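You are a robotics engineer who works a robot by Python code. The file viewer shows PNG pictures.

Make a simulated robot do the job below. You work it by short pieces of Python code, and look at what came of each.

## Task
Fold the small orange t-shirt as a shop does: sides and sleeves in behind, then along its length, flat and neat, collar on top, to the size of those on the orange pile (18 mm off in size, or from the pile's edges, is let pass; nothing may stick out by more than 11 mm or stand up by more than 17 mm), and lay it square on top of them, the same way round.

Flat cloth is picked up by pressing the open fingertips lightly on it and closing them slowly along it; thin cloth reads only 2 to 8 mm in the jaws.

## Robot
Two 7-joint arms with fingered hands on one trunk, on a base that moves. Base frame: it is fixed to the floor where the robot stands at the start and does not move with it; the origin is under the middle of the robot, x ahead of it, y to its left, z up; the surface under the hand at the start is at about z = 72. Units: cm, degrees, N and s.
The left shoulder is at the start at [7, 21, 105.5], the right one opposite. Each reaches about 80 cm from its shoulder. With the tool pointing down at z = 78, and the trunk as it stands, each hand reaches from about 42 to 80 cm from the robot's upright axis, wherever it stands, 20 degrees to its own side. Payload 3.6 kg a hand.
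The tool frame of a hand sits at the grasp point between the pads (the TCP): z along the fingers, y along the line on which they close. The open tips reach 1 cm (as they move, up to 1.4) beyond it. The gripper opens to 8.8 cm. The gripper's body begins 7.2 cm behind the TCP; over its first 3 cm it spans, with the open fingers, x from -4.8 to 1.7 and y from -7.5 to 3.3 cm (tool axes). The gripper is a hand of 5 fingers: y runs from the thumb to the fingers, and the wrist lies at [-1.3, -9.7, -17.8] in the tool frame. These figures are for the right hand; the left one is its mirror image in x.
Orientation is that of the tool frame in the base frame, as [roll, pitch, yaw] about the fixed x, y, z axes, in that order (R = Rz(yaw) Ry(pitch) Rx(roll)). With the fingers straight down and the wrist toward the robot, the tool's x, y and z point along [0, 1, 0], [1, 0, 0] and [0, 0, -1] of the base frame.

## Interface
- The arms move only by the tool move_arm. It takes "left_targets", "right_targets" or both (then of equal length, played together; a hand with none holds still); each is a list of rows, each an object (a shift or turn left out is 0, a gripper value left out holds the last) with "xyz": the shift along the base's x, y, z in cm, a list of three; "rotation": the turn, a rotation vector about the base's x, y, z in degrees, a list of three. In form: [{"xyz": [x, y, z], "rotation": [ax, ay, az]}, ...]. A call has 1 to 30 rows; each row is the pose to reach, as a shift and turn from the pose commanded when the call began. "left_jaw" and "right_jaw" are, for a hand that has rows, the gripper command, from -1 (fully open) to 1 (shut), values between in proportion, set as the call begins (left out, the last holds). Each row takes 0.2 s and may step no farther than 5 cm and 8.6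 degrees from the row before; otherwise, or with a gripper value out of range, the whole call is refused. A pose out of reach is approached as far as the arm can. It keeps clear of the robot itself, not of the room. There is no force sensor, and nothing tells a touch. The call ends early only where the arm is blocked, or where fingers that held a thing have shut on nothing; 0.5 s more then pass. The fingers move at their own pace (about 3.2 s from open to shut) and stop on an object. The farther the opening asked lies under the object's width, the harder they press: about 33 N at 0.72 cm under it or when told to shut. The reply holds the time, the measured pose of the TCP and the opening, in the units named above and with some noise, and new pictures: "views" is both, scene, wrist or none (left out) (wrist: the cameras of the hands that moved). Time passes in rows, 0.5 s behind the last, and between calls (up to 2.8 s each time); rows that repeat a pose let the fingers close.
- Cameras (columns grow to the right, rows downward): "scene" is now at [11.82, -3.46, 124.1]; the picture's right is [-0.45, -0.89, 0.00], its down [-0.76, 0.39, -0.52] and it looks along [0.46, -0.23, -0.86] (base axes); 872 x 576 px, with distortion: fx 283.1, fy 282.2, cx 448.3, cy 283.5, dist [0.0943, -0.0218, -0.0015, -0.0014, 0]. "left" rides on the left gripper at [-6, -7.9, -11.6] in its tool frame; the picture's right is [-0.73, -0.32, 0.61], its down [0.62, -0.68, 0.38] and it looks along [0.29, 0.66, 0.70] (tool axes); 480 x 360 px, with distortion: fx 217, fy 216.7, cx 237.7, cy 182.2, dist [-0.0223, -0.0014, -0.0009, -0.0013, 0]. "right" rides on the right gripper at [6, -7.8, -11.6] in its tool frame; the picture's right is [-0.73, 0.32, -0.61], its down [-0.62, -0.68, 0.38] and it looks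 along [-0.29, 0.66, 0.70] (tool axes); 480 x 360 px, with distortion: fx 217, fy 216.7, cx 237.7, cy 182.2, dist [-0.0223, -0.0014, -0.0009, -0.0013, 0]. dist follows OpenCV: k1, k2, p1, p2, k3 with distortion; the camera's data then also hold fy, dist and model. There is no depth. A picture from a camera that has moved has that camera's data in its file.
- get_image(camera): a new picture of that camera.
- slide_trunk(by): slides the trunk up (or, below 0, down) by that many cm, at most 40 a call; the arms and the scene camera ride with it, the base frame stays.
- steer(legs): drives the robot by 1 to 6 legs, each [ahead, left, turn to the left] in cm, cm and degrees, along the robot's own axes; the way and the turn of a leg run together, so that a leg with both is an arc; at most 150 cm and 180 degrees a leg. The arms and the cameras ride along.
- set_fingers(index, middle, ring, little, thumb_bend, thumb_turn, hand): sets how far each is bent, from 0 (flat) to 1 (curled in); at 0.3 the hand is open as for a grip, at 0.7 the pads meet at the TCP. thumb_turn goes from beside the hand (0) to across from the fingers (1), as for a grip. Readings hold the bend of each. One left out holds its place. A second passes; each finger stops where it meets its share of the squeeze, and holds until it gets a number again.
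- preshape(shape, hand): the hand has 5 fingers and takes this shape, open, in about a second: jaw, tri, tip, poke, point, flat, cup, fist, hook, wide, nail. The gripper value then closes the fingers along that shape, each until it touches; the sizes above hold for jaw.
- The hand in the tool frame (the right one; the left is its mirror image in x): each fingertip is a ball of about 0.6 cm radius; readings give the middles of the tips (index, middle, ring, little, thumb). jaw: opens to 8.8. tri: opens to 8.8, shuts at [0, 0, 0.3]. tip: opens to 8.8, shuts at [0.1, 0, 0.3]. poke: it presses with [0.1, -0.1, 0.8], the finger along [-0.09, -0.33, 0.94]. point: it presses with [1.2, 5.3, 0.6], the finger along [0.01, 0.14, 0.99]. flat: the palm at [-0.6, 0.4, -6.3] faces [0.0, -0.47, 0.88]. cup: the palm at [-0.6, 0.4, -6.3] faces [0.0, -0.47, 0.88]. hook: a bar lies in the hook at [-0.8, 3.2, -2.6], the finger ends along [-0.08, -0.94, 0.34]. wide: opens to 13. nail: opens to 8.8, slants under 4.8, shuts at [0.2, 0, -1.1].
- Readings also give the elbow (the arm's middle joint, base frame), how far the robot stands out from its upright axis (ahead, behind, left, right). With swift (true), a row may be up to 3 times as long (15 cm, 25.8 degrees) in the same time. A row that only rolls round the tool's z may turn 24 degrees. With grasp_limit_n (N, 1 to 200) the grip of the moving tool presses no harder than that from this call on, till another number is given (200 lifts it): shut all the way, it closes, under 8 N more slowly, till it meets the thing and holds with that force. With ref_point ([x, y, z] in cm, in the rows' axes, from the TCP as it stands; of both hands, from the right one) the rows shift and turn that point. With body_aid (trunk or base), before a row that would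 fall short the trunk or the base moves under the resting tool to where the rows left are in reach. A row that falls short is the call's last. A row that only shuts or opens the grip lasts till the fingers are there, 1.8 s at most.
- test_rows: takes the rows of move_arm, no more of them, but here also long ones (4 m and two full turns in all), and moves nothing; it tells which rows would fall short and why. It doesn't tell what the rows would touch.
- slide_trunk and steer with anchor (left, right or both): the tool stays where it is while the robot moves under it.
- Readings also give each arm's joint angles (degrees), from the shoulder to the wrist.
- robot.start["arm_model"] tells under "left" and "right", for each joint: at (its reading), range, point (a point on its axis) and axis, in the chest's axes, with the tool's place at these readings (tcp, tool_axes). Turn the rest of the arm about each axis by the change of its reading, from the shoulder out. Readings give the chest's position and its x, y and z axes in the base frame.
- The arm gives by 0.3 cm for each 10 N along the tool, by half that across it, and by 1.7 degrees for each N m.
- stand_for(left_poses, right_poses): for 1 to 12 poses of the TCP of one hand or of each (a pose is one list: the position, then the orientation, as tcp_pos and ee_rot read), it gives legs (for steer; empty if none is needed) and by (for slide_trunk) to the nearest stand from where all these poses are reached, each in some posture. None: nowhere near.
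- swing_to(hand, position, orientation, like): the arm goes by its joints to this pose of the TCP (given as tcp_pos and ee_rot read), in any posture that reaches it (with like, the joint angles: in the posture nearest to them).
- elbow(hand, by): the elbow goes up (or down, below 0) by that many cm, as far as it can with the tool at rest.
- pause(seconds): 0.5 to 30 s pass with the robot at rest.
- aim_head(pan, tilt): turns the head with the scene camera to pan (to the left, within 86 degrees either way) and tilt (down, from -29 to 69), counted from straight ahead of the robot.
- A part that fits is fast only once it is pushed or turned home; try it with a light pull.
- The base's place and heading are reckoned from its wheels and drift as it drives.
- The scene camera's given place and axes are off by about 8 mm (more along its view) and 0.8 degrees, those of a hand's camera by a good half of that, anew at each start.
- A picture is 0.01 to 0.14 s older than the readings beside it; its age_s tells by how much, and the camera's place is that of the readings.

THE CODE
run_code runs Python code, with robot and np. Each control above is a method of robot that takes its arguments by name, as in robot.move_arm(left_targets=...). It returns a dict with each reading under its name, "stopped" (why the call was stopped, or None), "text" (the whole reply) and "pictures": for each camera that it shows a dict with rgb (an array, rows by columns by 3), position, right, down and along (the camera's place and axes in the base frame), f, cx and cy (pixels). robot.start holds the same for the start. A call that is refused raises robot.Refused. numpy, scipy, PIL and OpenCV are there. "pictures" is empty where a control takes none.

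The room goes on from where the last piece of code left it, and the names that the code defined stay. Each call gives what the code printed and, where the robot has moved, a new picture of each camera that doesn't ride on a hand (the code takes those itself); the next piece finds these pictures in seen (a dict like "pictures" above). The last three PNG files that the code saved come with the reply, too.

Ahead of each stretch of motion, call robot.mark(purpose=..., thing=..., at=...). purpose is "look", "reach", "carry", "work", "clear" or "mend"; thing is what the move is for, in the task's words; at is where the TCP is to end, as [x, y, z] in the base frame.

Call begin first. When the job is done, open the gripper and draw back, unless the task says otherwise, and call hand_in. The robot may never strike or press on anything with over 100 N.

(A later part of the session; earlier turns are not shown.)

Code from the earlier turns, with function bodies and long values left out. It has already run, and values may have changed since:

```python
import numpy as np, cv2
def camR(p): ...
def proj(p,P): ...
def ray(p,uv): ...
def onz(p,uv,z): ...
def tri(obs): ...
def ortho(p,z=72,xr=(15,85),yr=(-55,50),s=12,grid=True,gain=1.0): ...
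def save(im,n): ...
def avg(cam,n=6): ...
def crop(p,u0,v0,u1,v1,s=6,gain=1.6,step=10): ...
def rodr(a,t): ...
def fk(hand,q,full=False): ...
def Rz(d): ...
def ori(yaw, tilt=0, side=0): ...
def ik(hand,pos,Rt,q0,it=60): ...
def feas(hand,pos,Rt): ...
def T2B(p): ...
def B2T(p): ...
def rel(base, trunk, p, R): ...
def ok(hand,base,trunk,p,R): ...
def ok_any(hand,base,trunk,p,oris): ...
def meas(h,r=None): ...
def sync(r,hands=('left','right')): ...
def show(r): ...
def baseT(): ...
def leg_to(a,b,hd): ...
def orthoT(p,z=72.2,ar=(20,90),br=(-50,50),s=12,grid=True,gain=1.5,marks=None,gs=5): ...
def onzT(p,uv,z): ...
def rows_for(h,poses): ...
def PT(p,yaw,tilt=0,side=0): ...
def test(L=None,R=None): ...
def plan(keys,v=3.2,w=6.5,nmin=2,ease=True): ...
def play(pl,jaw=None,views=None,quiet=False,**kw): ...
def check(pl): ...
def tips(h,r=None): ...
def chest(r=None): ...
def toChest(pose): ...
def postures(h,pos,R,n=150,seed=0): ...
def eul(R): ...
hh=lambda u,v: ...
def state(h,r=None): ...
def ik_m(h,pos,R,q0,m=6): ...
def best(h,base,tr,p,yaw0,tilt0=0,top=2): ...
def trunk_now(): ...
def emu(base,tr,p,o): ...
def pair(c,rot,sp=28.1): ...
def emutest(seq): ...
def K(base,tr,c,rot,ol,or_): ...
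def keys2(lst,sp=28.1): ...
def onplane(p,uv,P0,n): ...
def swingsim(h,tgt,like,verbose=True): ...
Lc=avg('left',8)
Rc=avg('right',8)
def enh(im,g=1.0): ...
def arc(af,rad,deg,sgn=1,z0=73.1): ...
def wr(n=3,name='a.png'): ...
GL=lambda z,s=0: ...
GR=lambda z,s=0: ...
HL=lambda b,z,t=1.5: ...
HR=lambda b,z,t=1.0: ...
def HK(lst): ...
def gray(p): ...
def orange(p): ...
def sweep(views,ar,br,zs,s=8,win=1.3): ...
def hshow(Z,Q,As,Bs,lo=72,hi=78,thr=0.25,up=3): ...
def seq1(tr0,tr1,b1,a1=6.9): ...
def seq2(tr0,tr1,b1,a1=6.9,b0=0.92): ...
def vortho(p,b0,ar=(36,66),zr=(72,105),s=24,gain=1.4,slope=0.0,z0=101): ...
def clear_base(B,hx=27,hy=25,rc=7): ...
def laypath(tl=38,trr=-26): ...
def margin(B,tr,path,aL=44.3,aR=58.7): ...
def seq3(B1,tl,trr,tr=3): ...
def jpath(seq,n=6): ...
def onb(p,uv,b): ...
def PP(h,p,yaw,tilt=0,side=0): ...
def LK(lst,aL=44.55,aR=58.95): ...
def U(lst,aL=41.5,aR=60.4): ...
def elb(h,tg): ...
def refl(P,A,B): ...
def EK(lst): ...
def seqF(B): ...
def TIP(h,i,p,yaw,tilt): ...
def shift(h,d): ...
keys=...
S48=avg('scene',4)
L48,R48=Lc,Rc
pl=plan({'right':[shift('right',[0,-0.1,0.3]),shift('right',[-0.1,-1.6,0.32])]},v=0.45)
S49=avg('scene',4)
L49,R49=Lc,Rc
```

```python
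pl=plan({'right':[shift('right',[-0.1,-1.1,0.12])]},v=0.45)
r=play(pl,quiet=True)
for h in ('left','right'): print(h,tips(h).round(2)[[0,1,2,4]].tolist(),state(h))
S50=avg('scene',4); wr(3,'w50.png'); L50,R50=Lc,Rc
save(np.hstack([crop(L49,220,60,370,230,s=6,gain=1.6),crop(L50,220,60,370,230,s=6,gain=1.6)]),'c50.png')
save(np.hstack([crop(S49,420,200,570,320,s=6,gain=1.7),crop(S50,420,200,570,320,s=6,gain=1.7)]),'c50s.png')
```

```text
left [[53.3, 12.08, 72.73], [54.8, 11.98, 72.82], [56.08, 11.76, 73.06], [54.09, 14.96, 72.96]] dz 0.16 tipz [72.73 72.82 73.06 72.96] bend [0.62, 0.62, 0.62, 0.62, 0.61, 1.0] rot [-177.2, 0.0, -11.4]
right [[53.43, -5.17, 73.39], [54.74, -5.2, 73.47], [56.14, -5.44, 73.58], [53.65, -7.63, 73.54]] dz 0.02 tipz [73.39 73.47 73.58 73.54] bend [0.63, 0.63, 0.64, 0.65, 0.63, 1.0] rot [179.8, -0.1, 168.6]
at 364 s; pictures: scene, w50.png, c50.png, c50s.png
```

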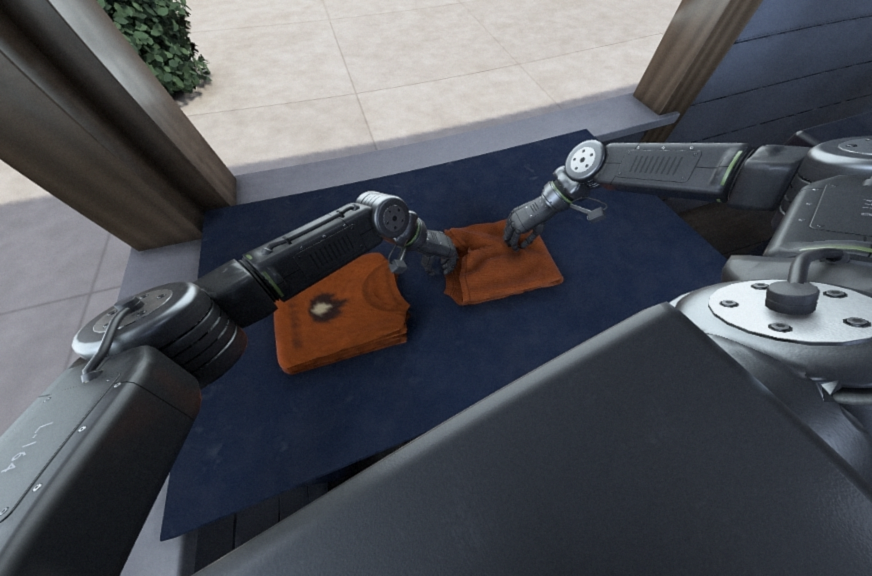

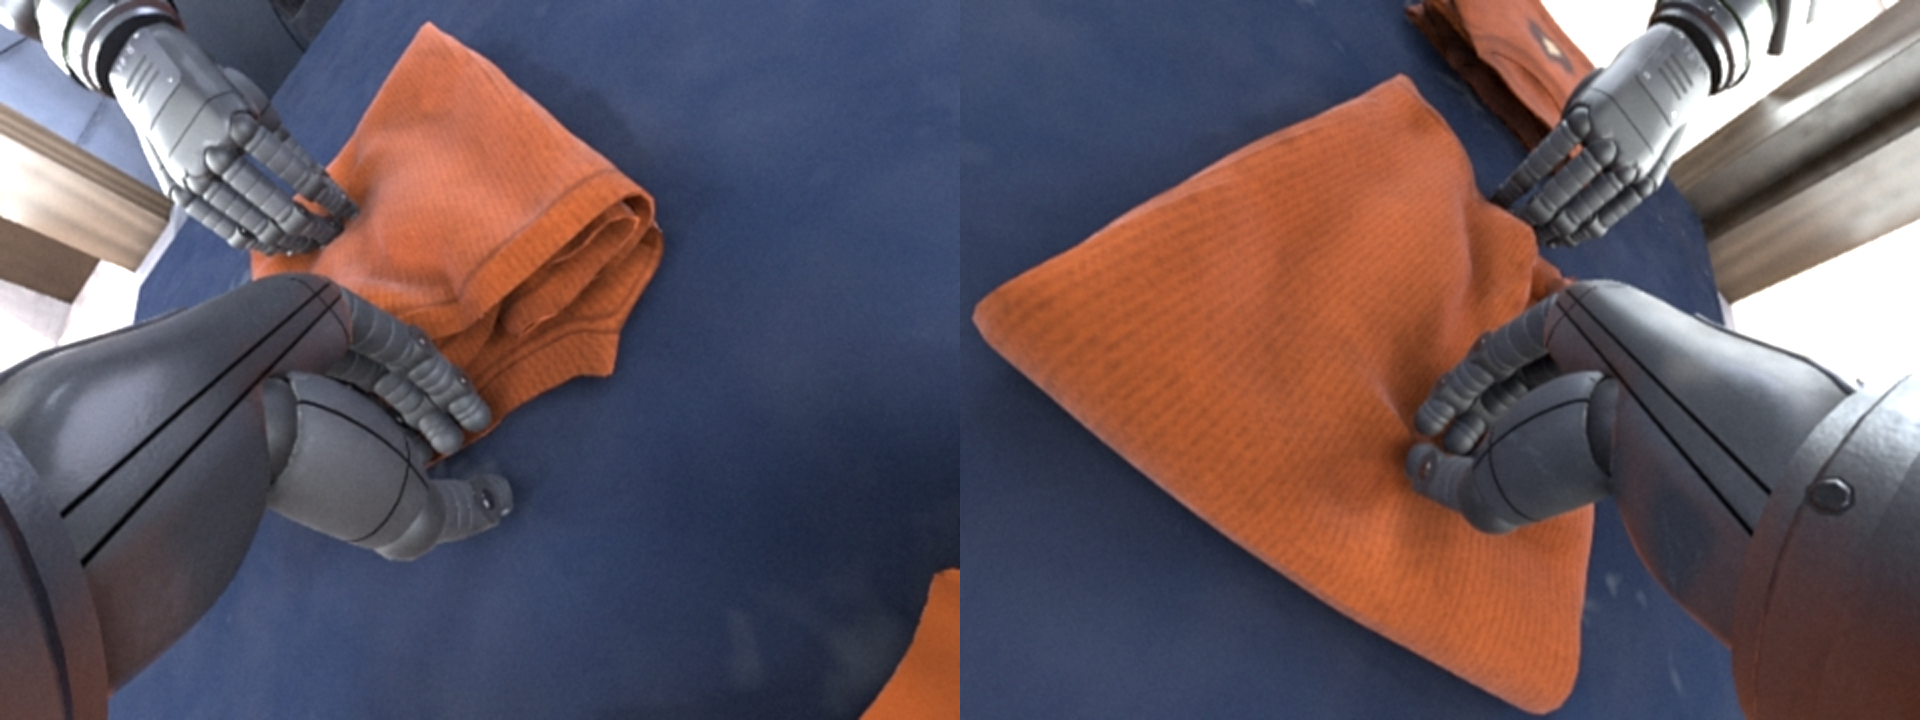

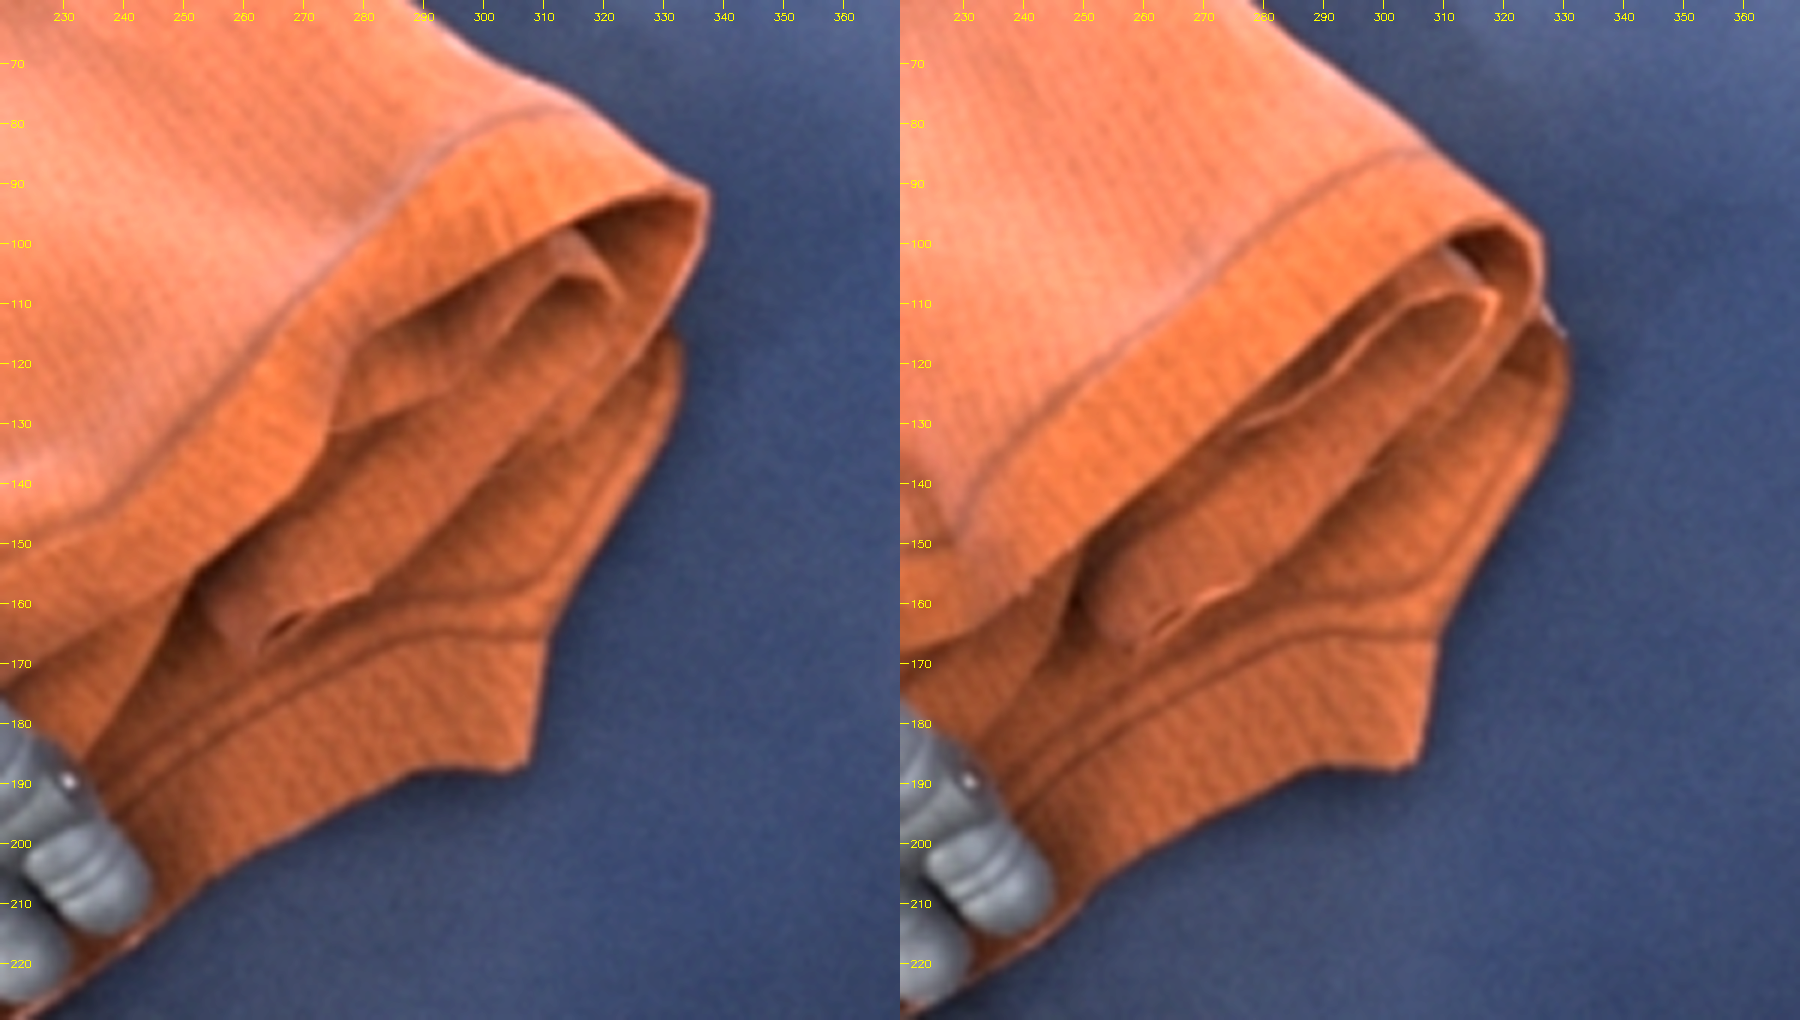

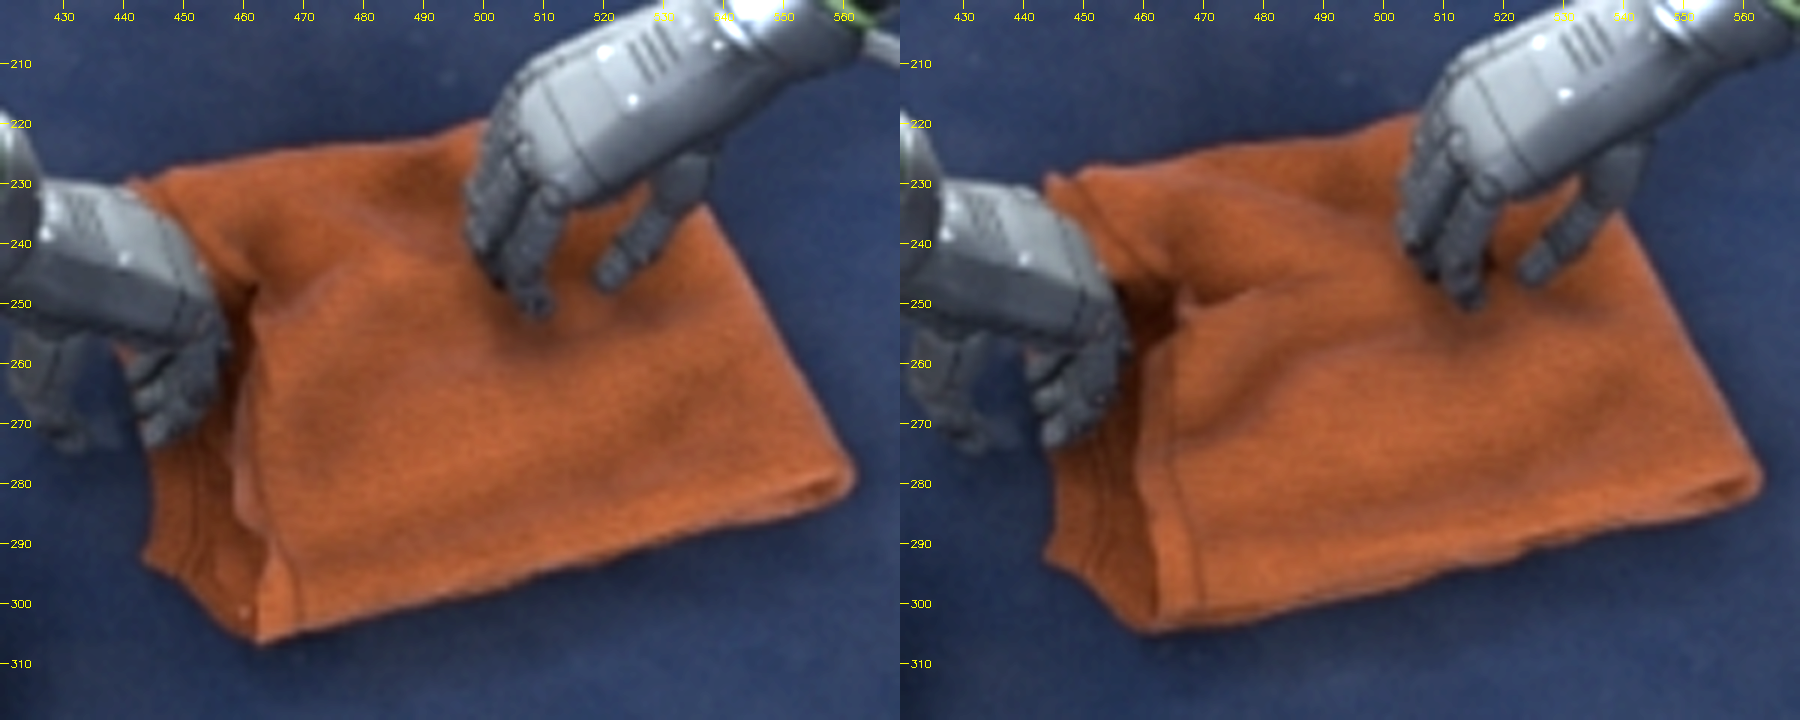

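```python
robot.mark(purpose='reach',thing='shoulder corners of the small orange t-shirt',at=list(T2B([45.6,11.5,73.3])))
keys={'left':[TIP('left',1,[54.7,12.6,74.8],-95,-3),PP('left',[51,15.3,78.5],-95,3),PP('left',[45.8,14.0,79.0],-95,8)],
      'right':[TIP('right',1,[54.9,-5.0,76.5],85,0),PP('right',[58.5,1,79.8],85,-3),PP('right',[61.3,10.8,79.5],85,-8)]}
pl=plan(keys,v=2.6,w=5)
if check(pl):
    r=play(pl,jaw=0.0)
    for h in pl: print(h,tips(h).round(2)[[0,1,2,4]].tolist(),state(h))
    S51=avg('scene',5); wr(4,'w51.png'); L51,R51=Lc,Rc
    save(np.hstack([crop(L51,130,140,330,340,s=5,gain=1.7),crop(R51,40,130,240,330,s=5,gain=1.9)]),'c51.png')
    save(crop(S51,410,190,580,330,s=6,gain=1.7),'c51s.png')
```

```text
11 rows: ['every row is in reach']
t 366.5 stopped None base [10.72, 24.28, 1.4] chest [10.67, 24.01, 108.35]
  left T [45.77 14.34 79.31] err [-0.03  0.15  0.03] rot [172.1, 0.2, -11.1] open 4.45 q [65.9, 12.2, -86.6, 98.7, 82.4, -49.1, -22.8] elb [44.7, 49.6, 96.0]
  right T [61.44 11.1  79.78] err [ 0.17  0.24 -0.02] rot [-171.9, 0.0, 168.6] open 4.32 q [71.5, 53.8, -81.0, 93.0, 98.5, -62.4, -44.2] elb [37.9, -19.3, 102.3]
left [[45.08, 11.57, 79.38], [46.42, 11.43, 79.43], [47.86, 11.41, 79.73], [46.15, 17.11, 78.76]] dz 0.03 tipz [79.38 79.43 79.73 78.76] bend [0.5, 0.5, 0.5, 0.49, 0.5, 1.0] rot [172.1, 0.2, -11.1]
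right [[61.26, 13.89, 79.12], [62.63, 13.66, 79.14], [63.98, 13.8, 79.33], [61.2, 8.17, 80.02]] dz -0.02 tipz [79.12 79.14 79.33 80.02] bend [0.5, 0.51, 0.5, 0.5, 0.51, 1.0] rot [-171.9, 0.0, 168.6]
at 367 s; pictures: scene, w51.png, c51.png, c51s.png
```

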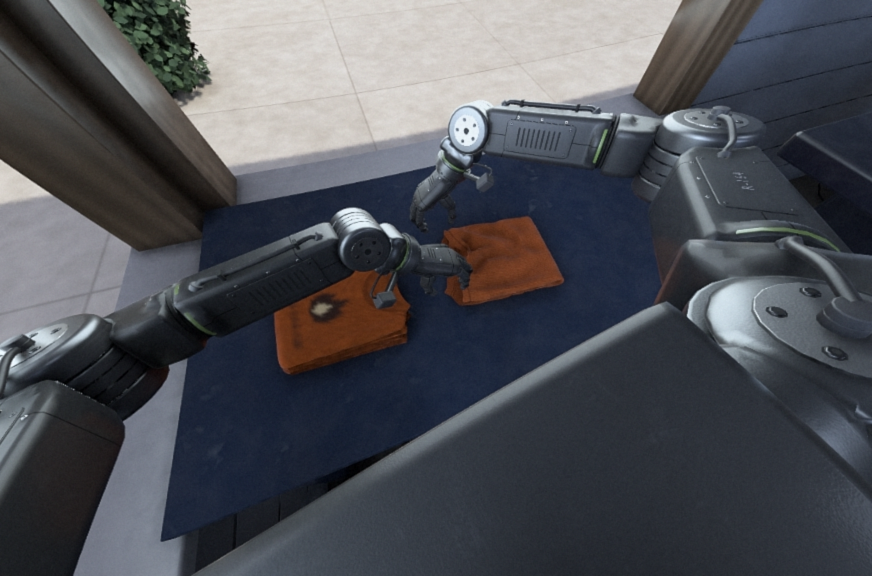

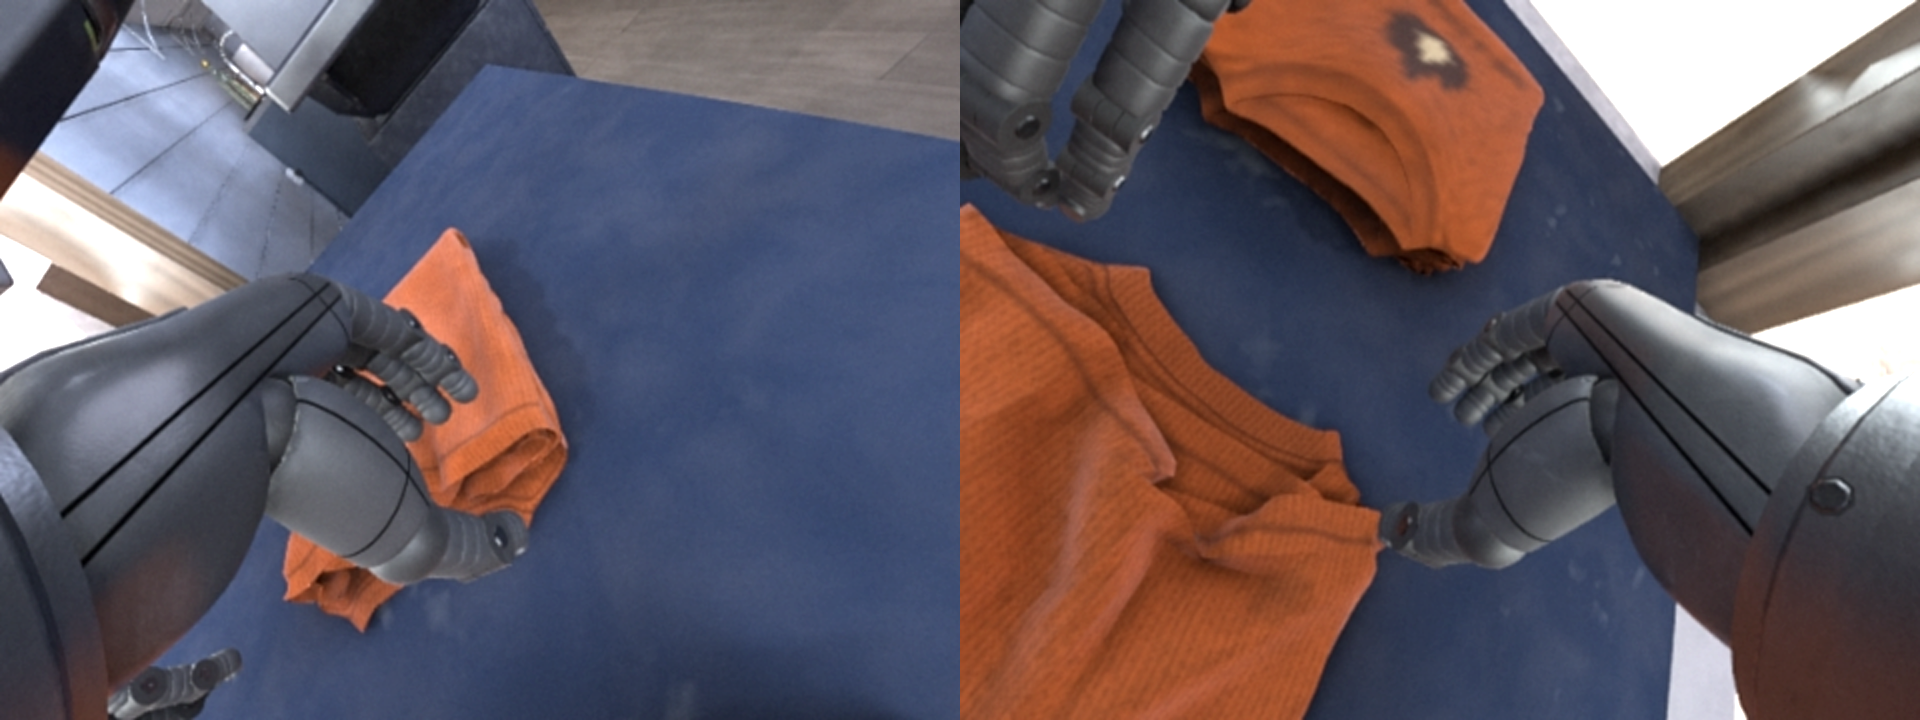

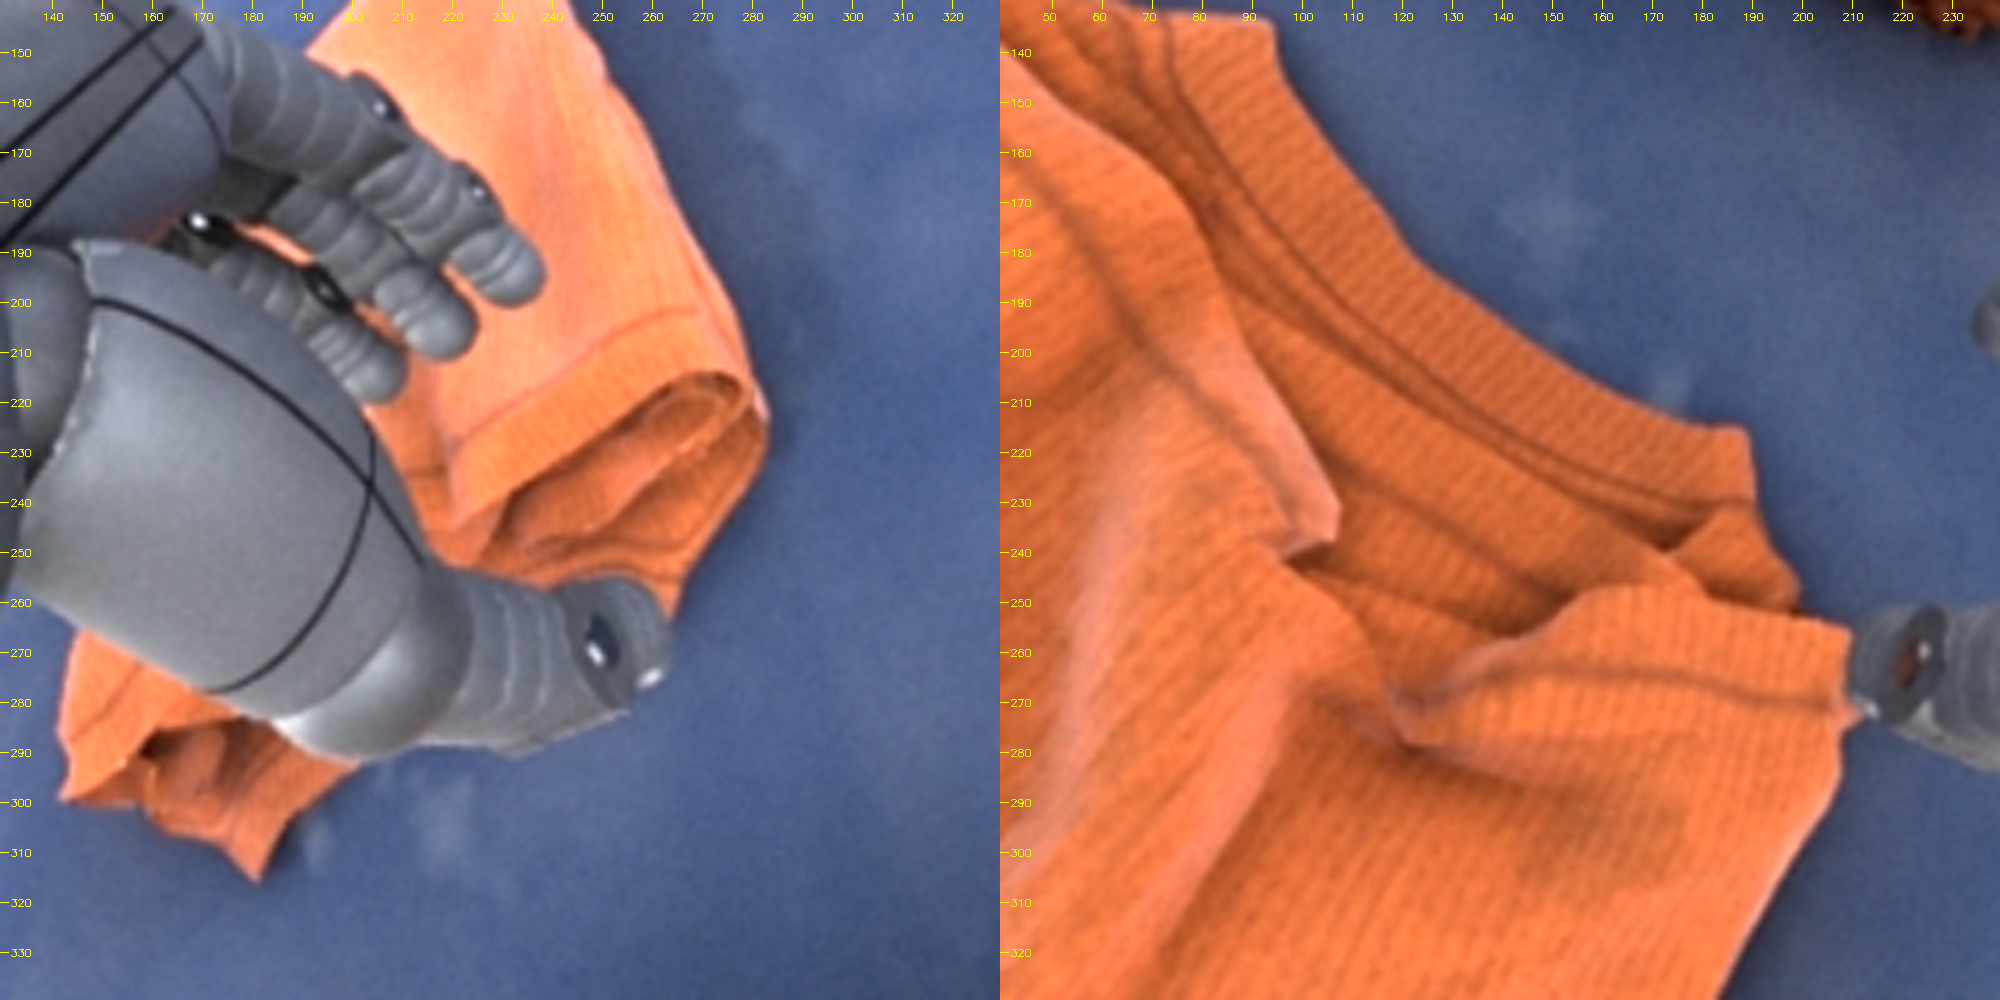

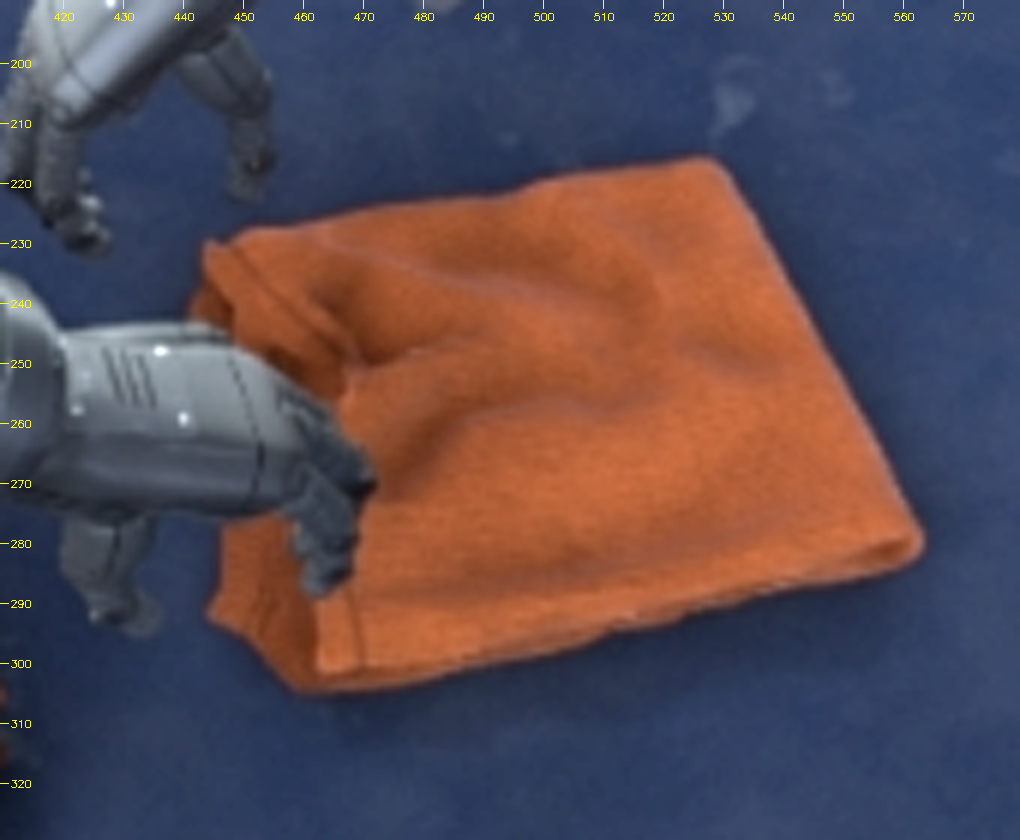

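```python
def T3(obs,name):
    X,e=tri(obs); print('%-18s'%name,B2T(X).round(2),e)
T3([(L51,(181,316)),(R51,(188,216))],'far collar tip')
T3([(L51,(142,299)),(R51,(210,255))],'far hem corner')
T3([(L51,(161,305)),(R51,(199,247))],'far shoulder?')
T3([(L50,(306,187)),(R51,(94,134))],'near collar tip')
T3([(L50,(326,103)),(L51,(278,217))],'near hem corner')
T3([(L50,(331,120)),(L51,(283,226))],'near shoulder')
T3([(L50,(258,167)),(L51,(234,250))],'near flap tip')
T3([(L50,(238,157)),(L51,(222,244))],'near hem kink')
for k,uv in {'fold near':(563,280),'fold far':(528,216),'near sh':(460,304),'near hem':(463,301),'far hem':(444,230),'near mid':(510,295),'far mid':(480,223)}.items():
    print(k,[onzT(S51,uv,z)[0][:2].round(1).tolist() for z in (72.3,73.2,74.2)])
a=np.hstack([orthoT(L51,72.3,(41,53),(4,17),s=60),orthoT(L51,74.0,(41,53),(4,17),s=60)])
b=np.hstack([orthoT(R51,72.3,(54,66),(2,15),s=60,gain=1.8),orthoT(R51,74.3,(54,66),(2,15),s=60,gain=1.8)])
save(np.vstack([b,a]),'o51.png')
```

```text
far collar tip     [60.39 12.43 72.47] [0.12, 0.12]
far hem corner     [62.82  9.55 75.65] [0.22, 0.22]
far shoulder?      [62.45 10.18 73.44] [0.17, 0.17]
near collar tip    [49.35 14.26 72.19] [0.22, 0.22]
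near hem corner    [44.7  11.81 73.99] [0.03, 0.03]
near shoulder      [45.04 12.16 72.87] [0.01, 0.01]
near flap tip      [50.59 11.08 73.45] [0.05, 0.05]
near hem kink      [51.03 10.32 74.67] [0.07, 0.07]
fold near [[43.4, -12.1], [43.0, -11.5], [42.5, -10.9]]
fold far [[63.5, -13.8], [62.8, -13.2], [62.0, -12.5]]
near sh [[45.2, 11.8], [44.8, 12.0], [44.3, 12.2]]
near hem [[45.7, 10.9], [45.3, 11.1], [44.8, 11.3]]
far hem [[66.3, 8.3], [65.5, 8.5], [64.7, 8.8]]
near mid [[43.7, 0.7], [43.3, 1.0], [42.9, 1.4]]
far mid [[65.4, -1.2], [64.7, -0.8], [63.9, -0.4]]
at 367 s; pictures: o51.png
```

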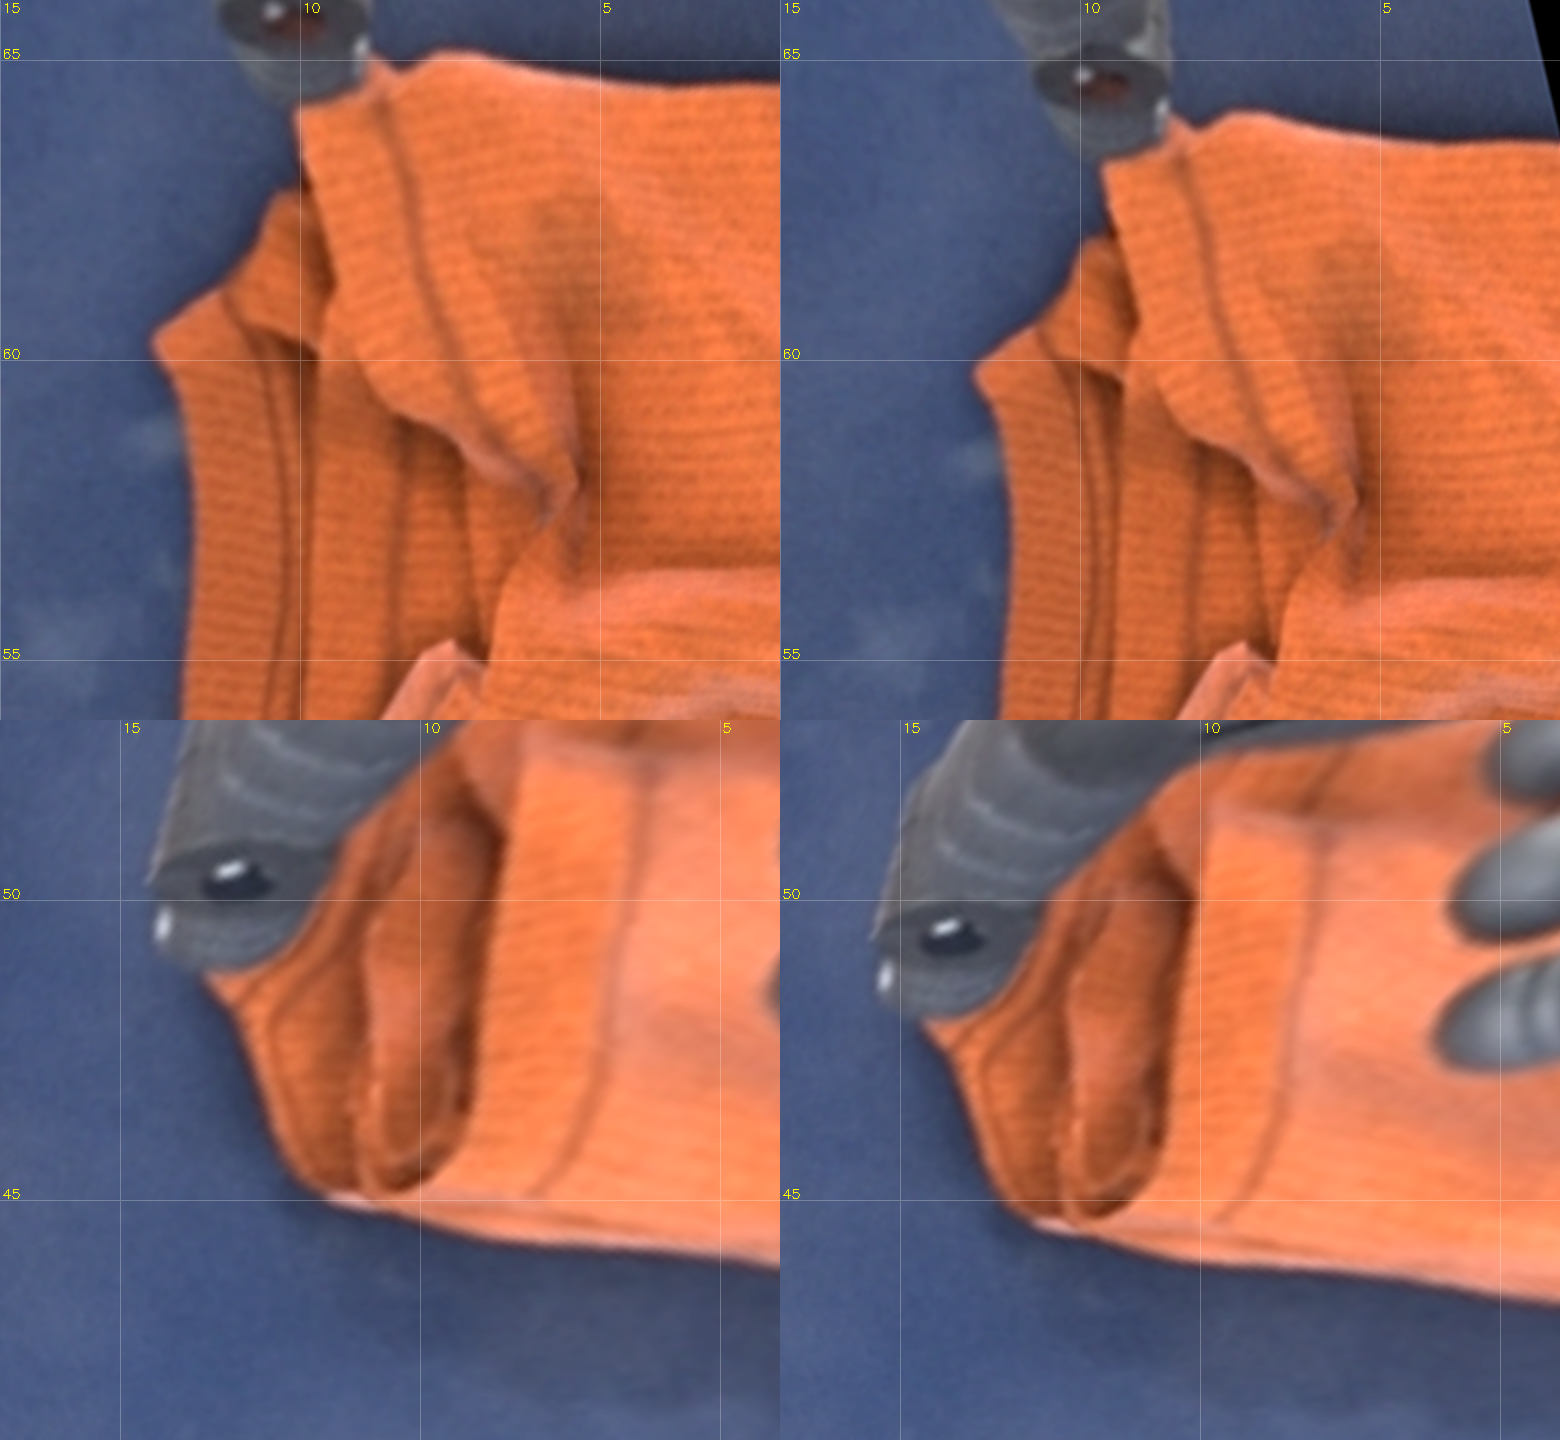

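```python
def KK(lst,aL,aR):
    # (b,z,yawL,tiltL,yawR,tiltR)
    return {'left':[PP('left',[aL,b,z],yl,tl) for b,z,yl,tl,yr,tr in lst],'right':[PP('right',[aR,b,z],yr,tr) for b,z,yl,tl,yr,tr in lst]}
g={'left':[PP('left',[45,11,73.3],-48,7),PP('left',[45.9,9.6,73.3],-48,22)],'right':[PP('right',[62.5,8,73.3],42,-7),PP('right',[61.8,7.1,73.3],42,-22)]}
for yf in (90,105,120,135):
    k=KK([(10,82,-75,20,70,-20),(18,97,-90,10,90,-10),(34,101,-90,0,90,0),(49,100,-90,0,88,0),(49,96,-90,0,88,0),(42,91,-92,-8,92,10),(34,84,-(90+yf)/2,-18,(90+yf)/2,20),(26.7,77.4,-yf,-25,yf,28)],44.1,59.7)
    keys={h:g[h]+k[h] for h in g}
    print(yf); check(plan(keys))
```

```text
90
42 rows: ['every row is in reach']
105
42 rows: ['every row is in reach']
120
42 rows: ['every row is in reach']
135
43 rows: ['right hand would fall short: row 29, 30 (row 29: joint 5, 6 at its end (1 is at the shoulder); short by 2.0 cm and 5.0 degrees; no clear posture reaches the last pose from here; it does with the base 10.0 cm ahead and 0.0 to the left; it does with the tool turned by [-2.0, -14.0, -5.0] degrees about the base axes; with body_aid the robot looks for a place from which the rows are in reach)']
at 367 s; pictures: scene
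```

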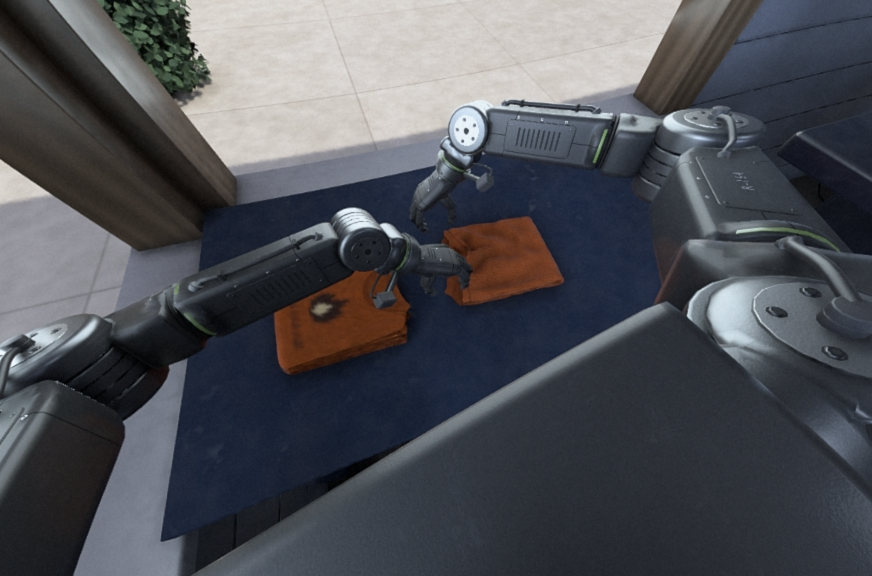

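```python
def AX(h,p,yaw,tilt,y,z=0.3):
    "pose with the point on the closing axis at tool y placed at p"
    P,R=PT(p,yaw,tilt); return P-R@np.array([0,y,z]),R
keys={'left':[AX('left',[47.9,8.8,77.3],-48,7,3.15)],'right':[AX('right',[59.8,5.8,77.6],42,-7,-3.15,0.2)]}
pl=plan(keys,v=1.5,w=7)
if check(pl):
    r=play(pl,jaw=-0.15)
    for h in pl: print(h,tips(h).round(2)[[0,1,2,4]].tolist(),r[h+'_fingertips'])
    S52=avg('scene',4); wr(4,'w52.png'); L52,R52=Lc,Rc
    save(np.hstack([crop(L52,170,160,330,320,s=6,gain=1.7),crop(R52,140,160,300,320,s=6,gain=1.9)]),'c52.png')
```

```text
9 rows: ['every row is in reach']
t 368.8 stopped None base [10.72, 24.28, 1.4] chest [10.62, 23.97, 108.25]
  left T [45.74 11.28 77.27] err [-0.03  0.13  0.06] rot [173.1, 0.2, 35.7] open 4.93 q [53.4, 4.9, -85.9, 107.8, 24.7, -68.3, 45.6] elb [41.7, 45.6, 90.1]
  right T [62.25  8.15 77.41] err [ 0.14  0.23 -0.  ] rot [-172.8, 0.0, 125.7] open 4.98 q [69.2, 60.9, -84.8, 103.0, 71.6, -50.2, 10.8] elb [34.8, -21.7, 102.3]
left [[47.49, 8.55, 77.34], [48.47, 9.51, 77.45], [49.56, 10.37, 77.68], [43.61, 13.7, 76.67]] [[-0.52, 3.18, 0.32], [0.85, 3.14, 0.2], [2.23, 3.26, -0.03], [3.59, 3.37, -1.01], [0.04, -3.27, 0.21]]
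right [[64.16, 10.5, 76.75], [65.27, 9.41, 76.76], [66.1, 8.48, 77.07], [59.86, 6.01, 77.5]] [[0.47, 3.05, 0.28], [-1.08, 3.14, 0.26], [-2.33, 3.1, -0.05], [-3.49, 3.35, -1.01], [0.01, -3.2, 0.31]]
at 369 s; pictures: scene, w52.png, c52.png
```

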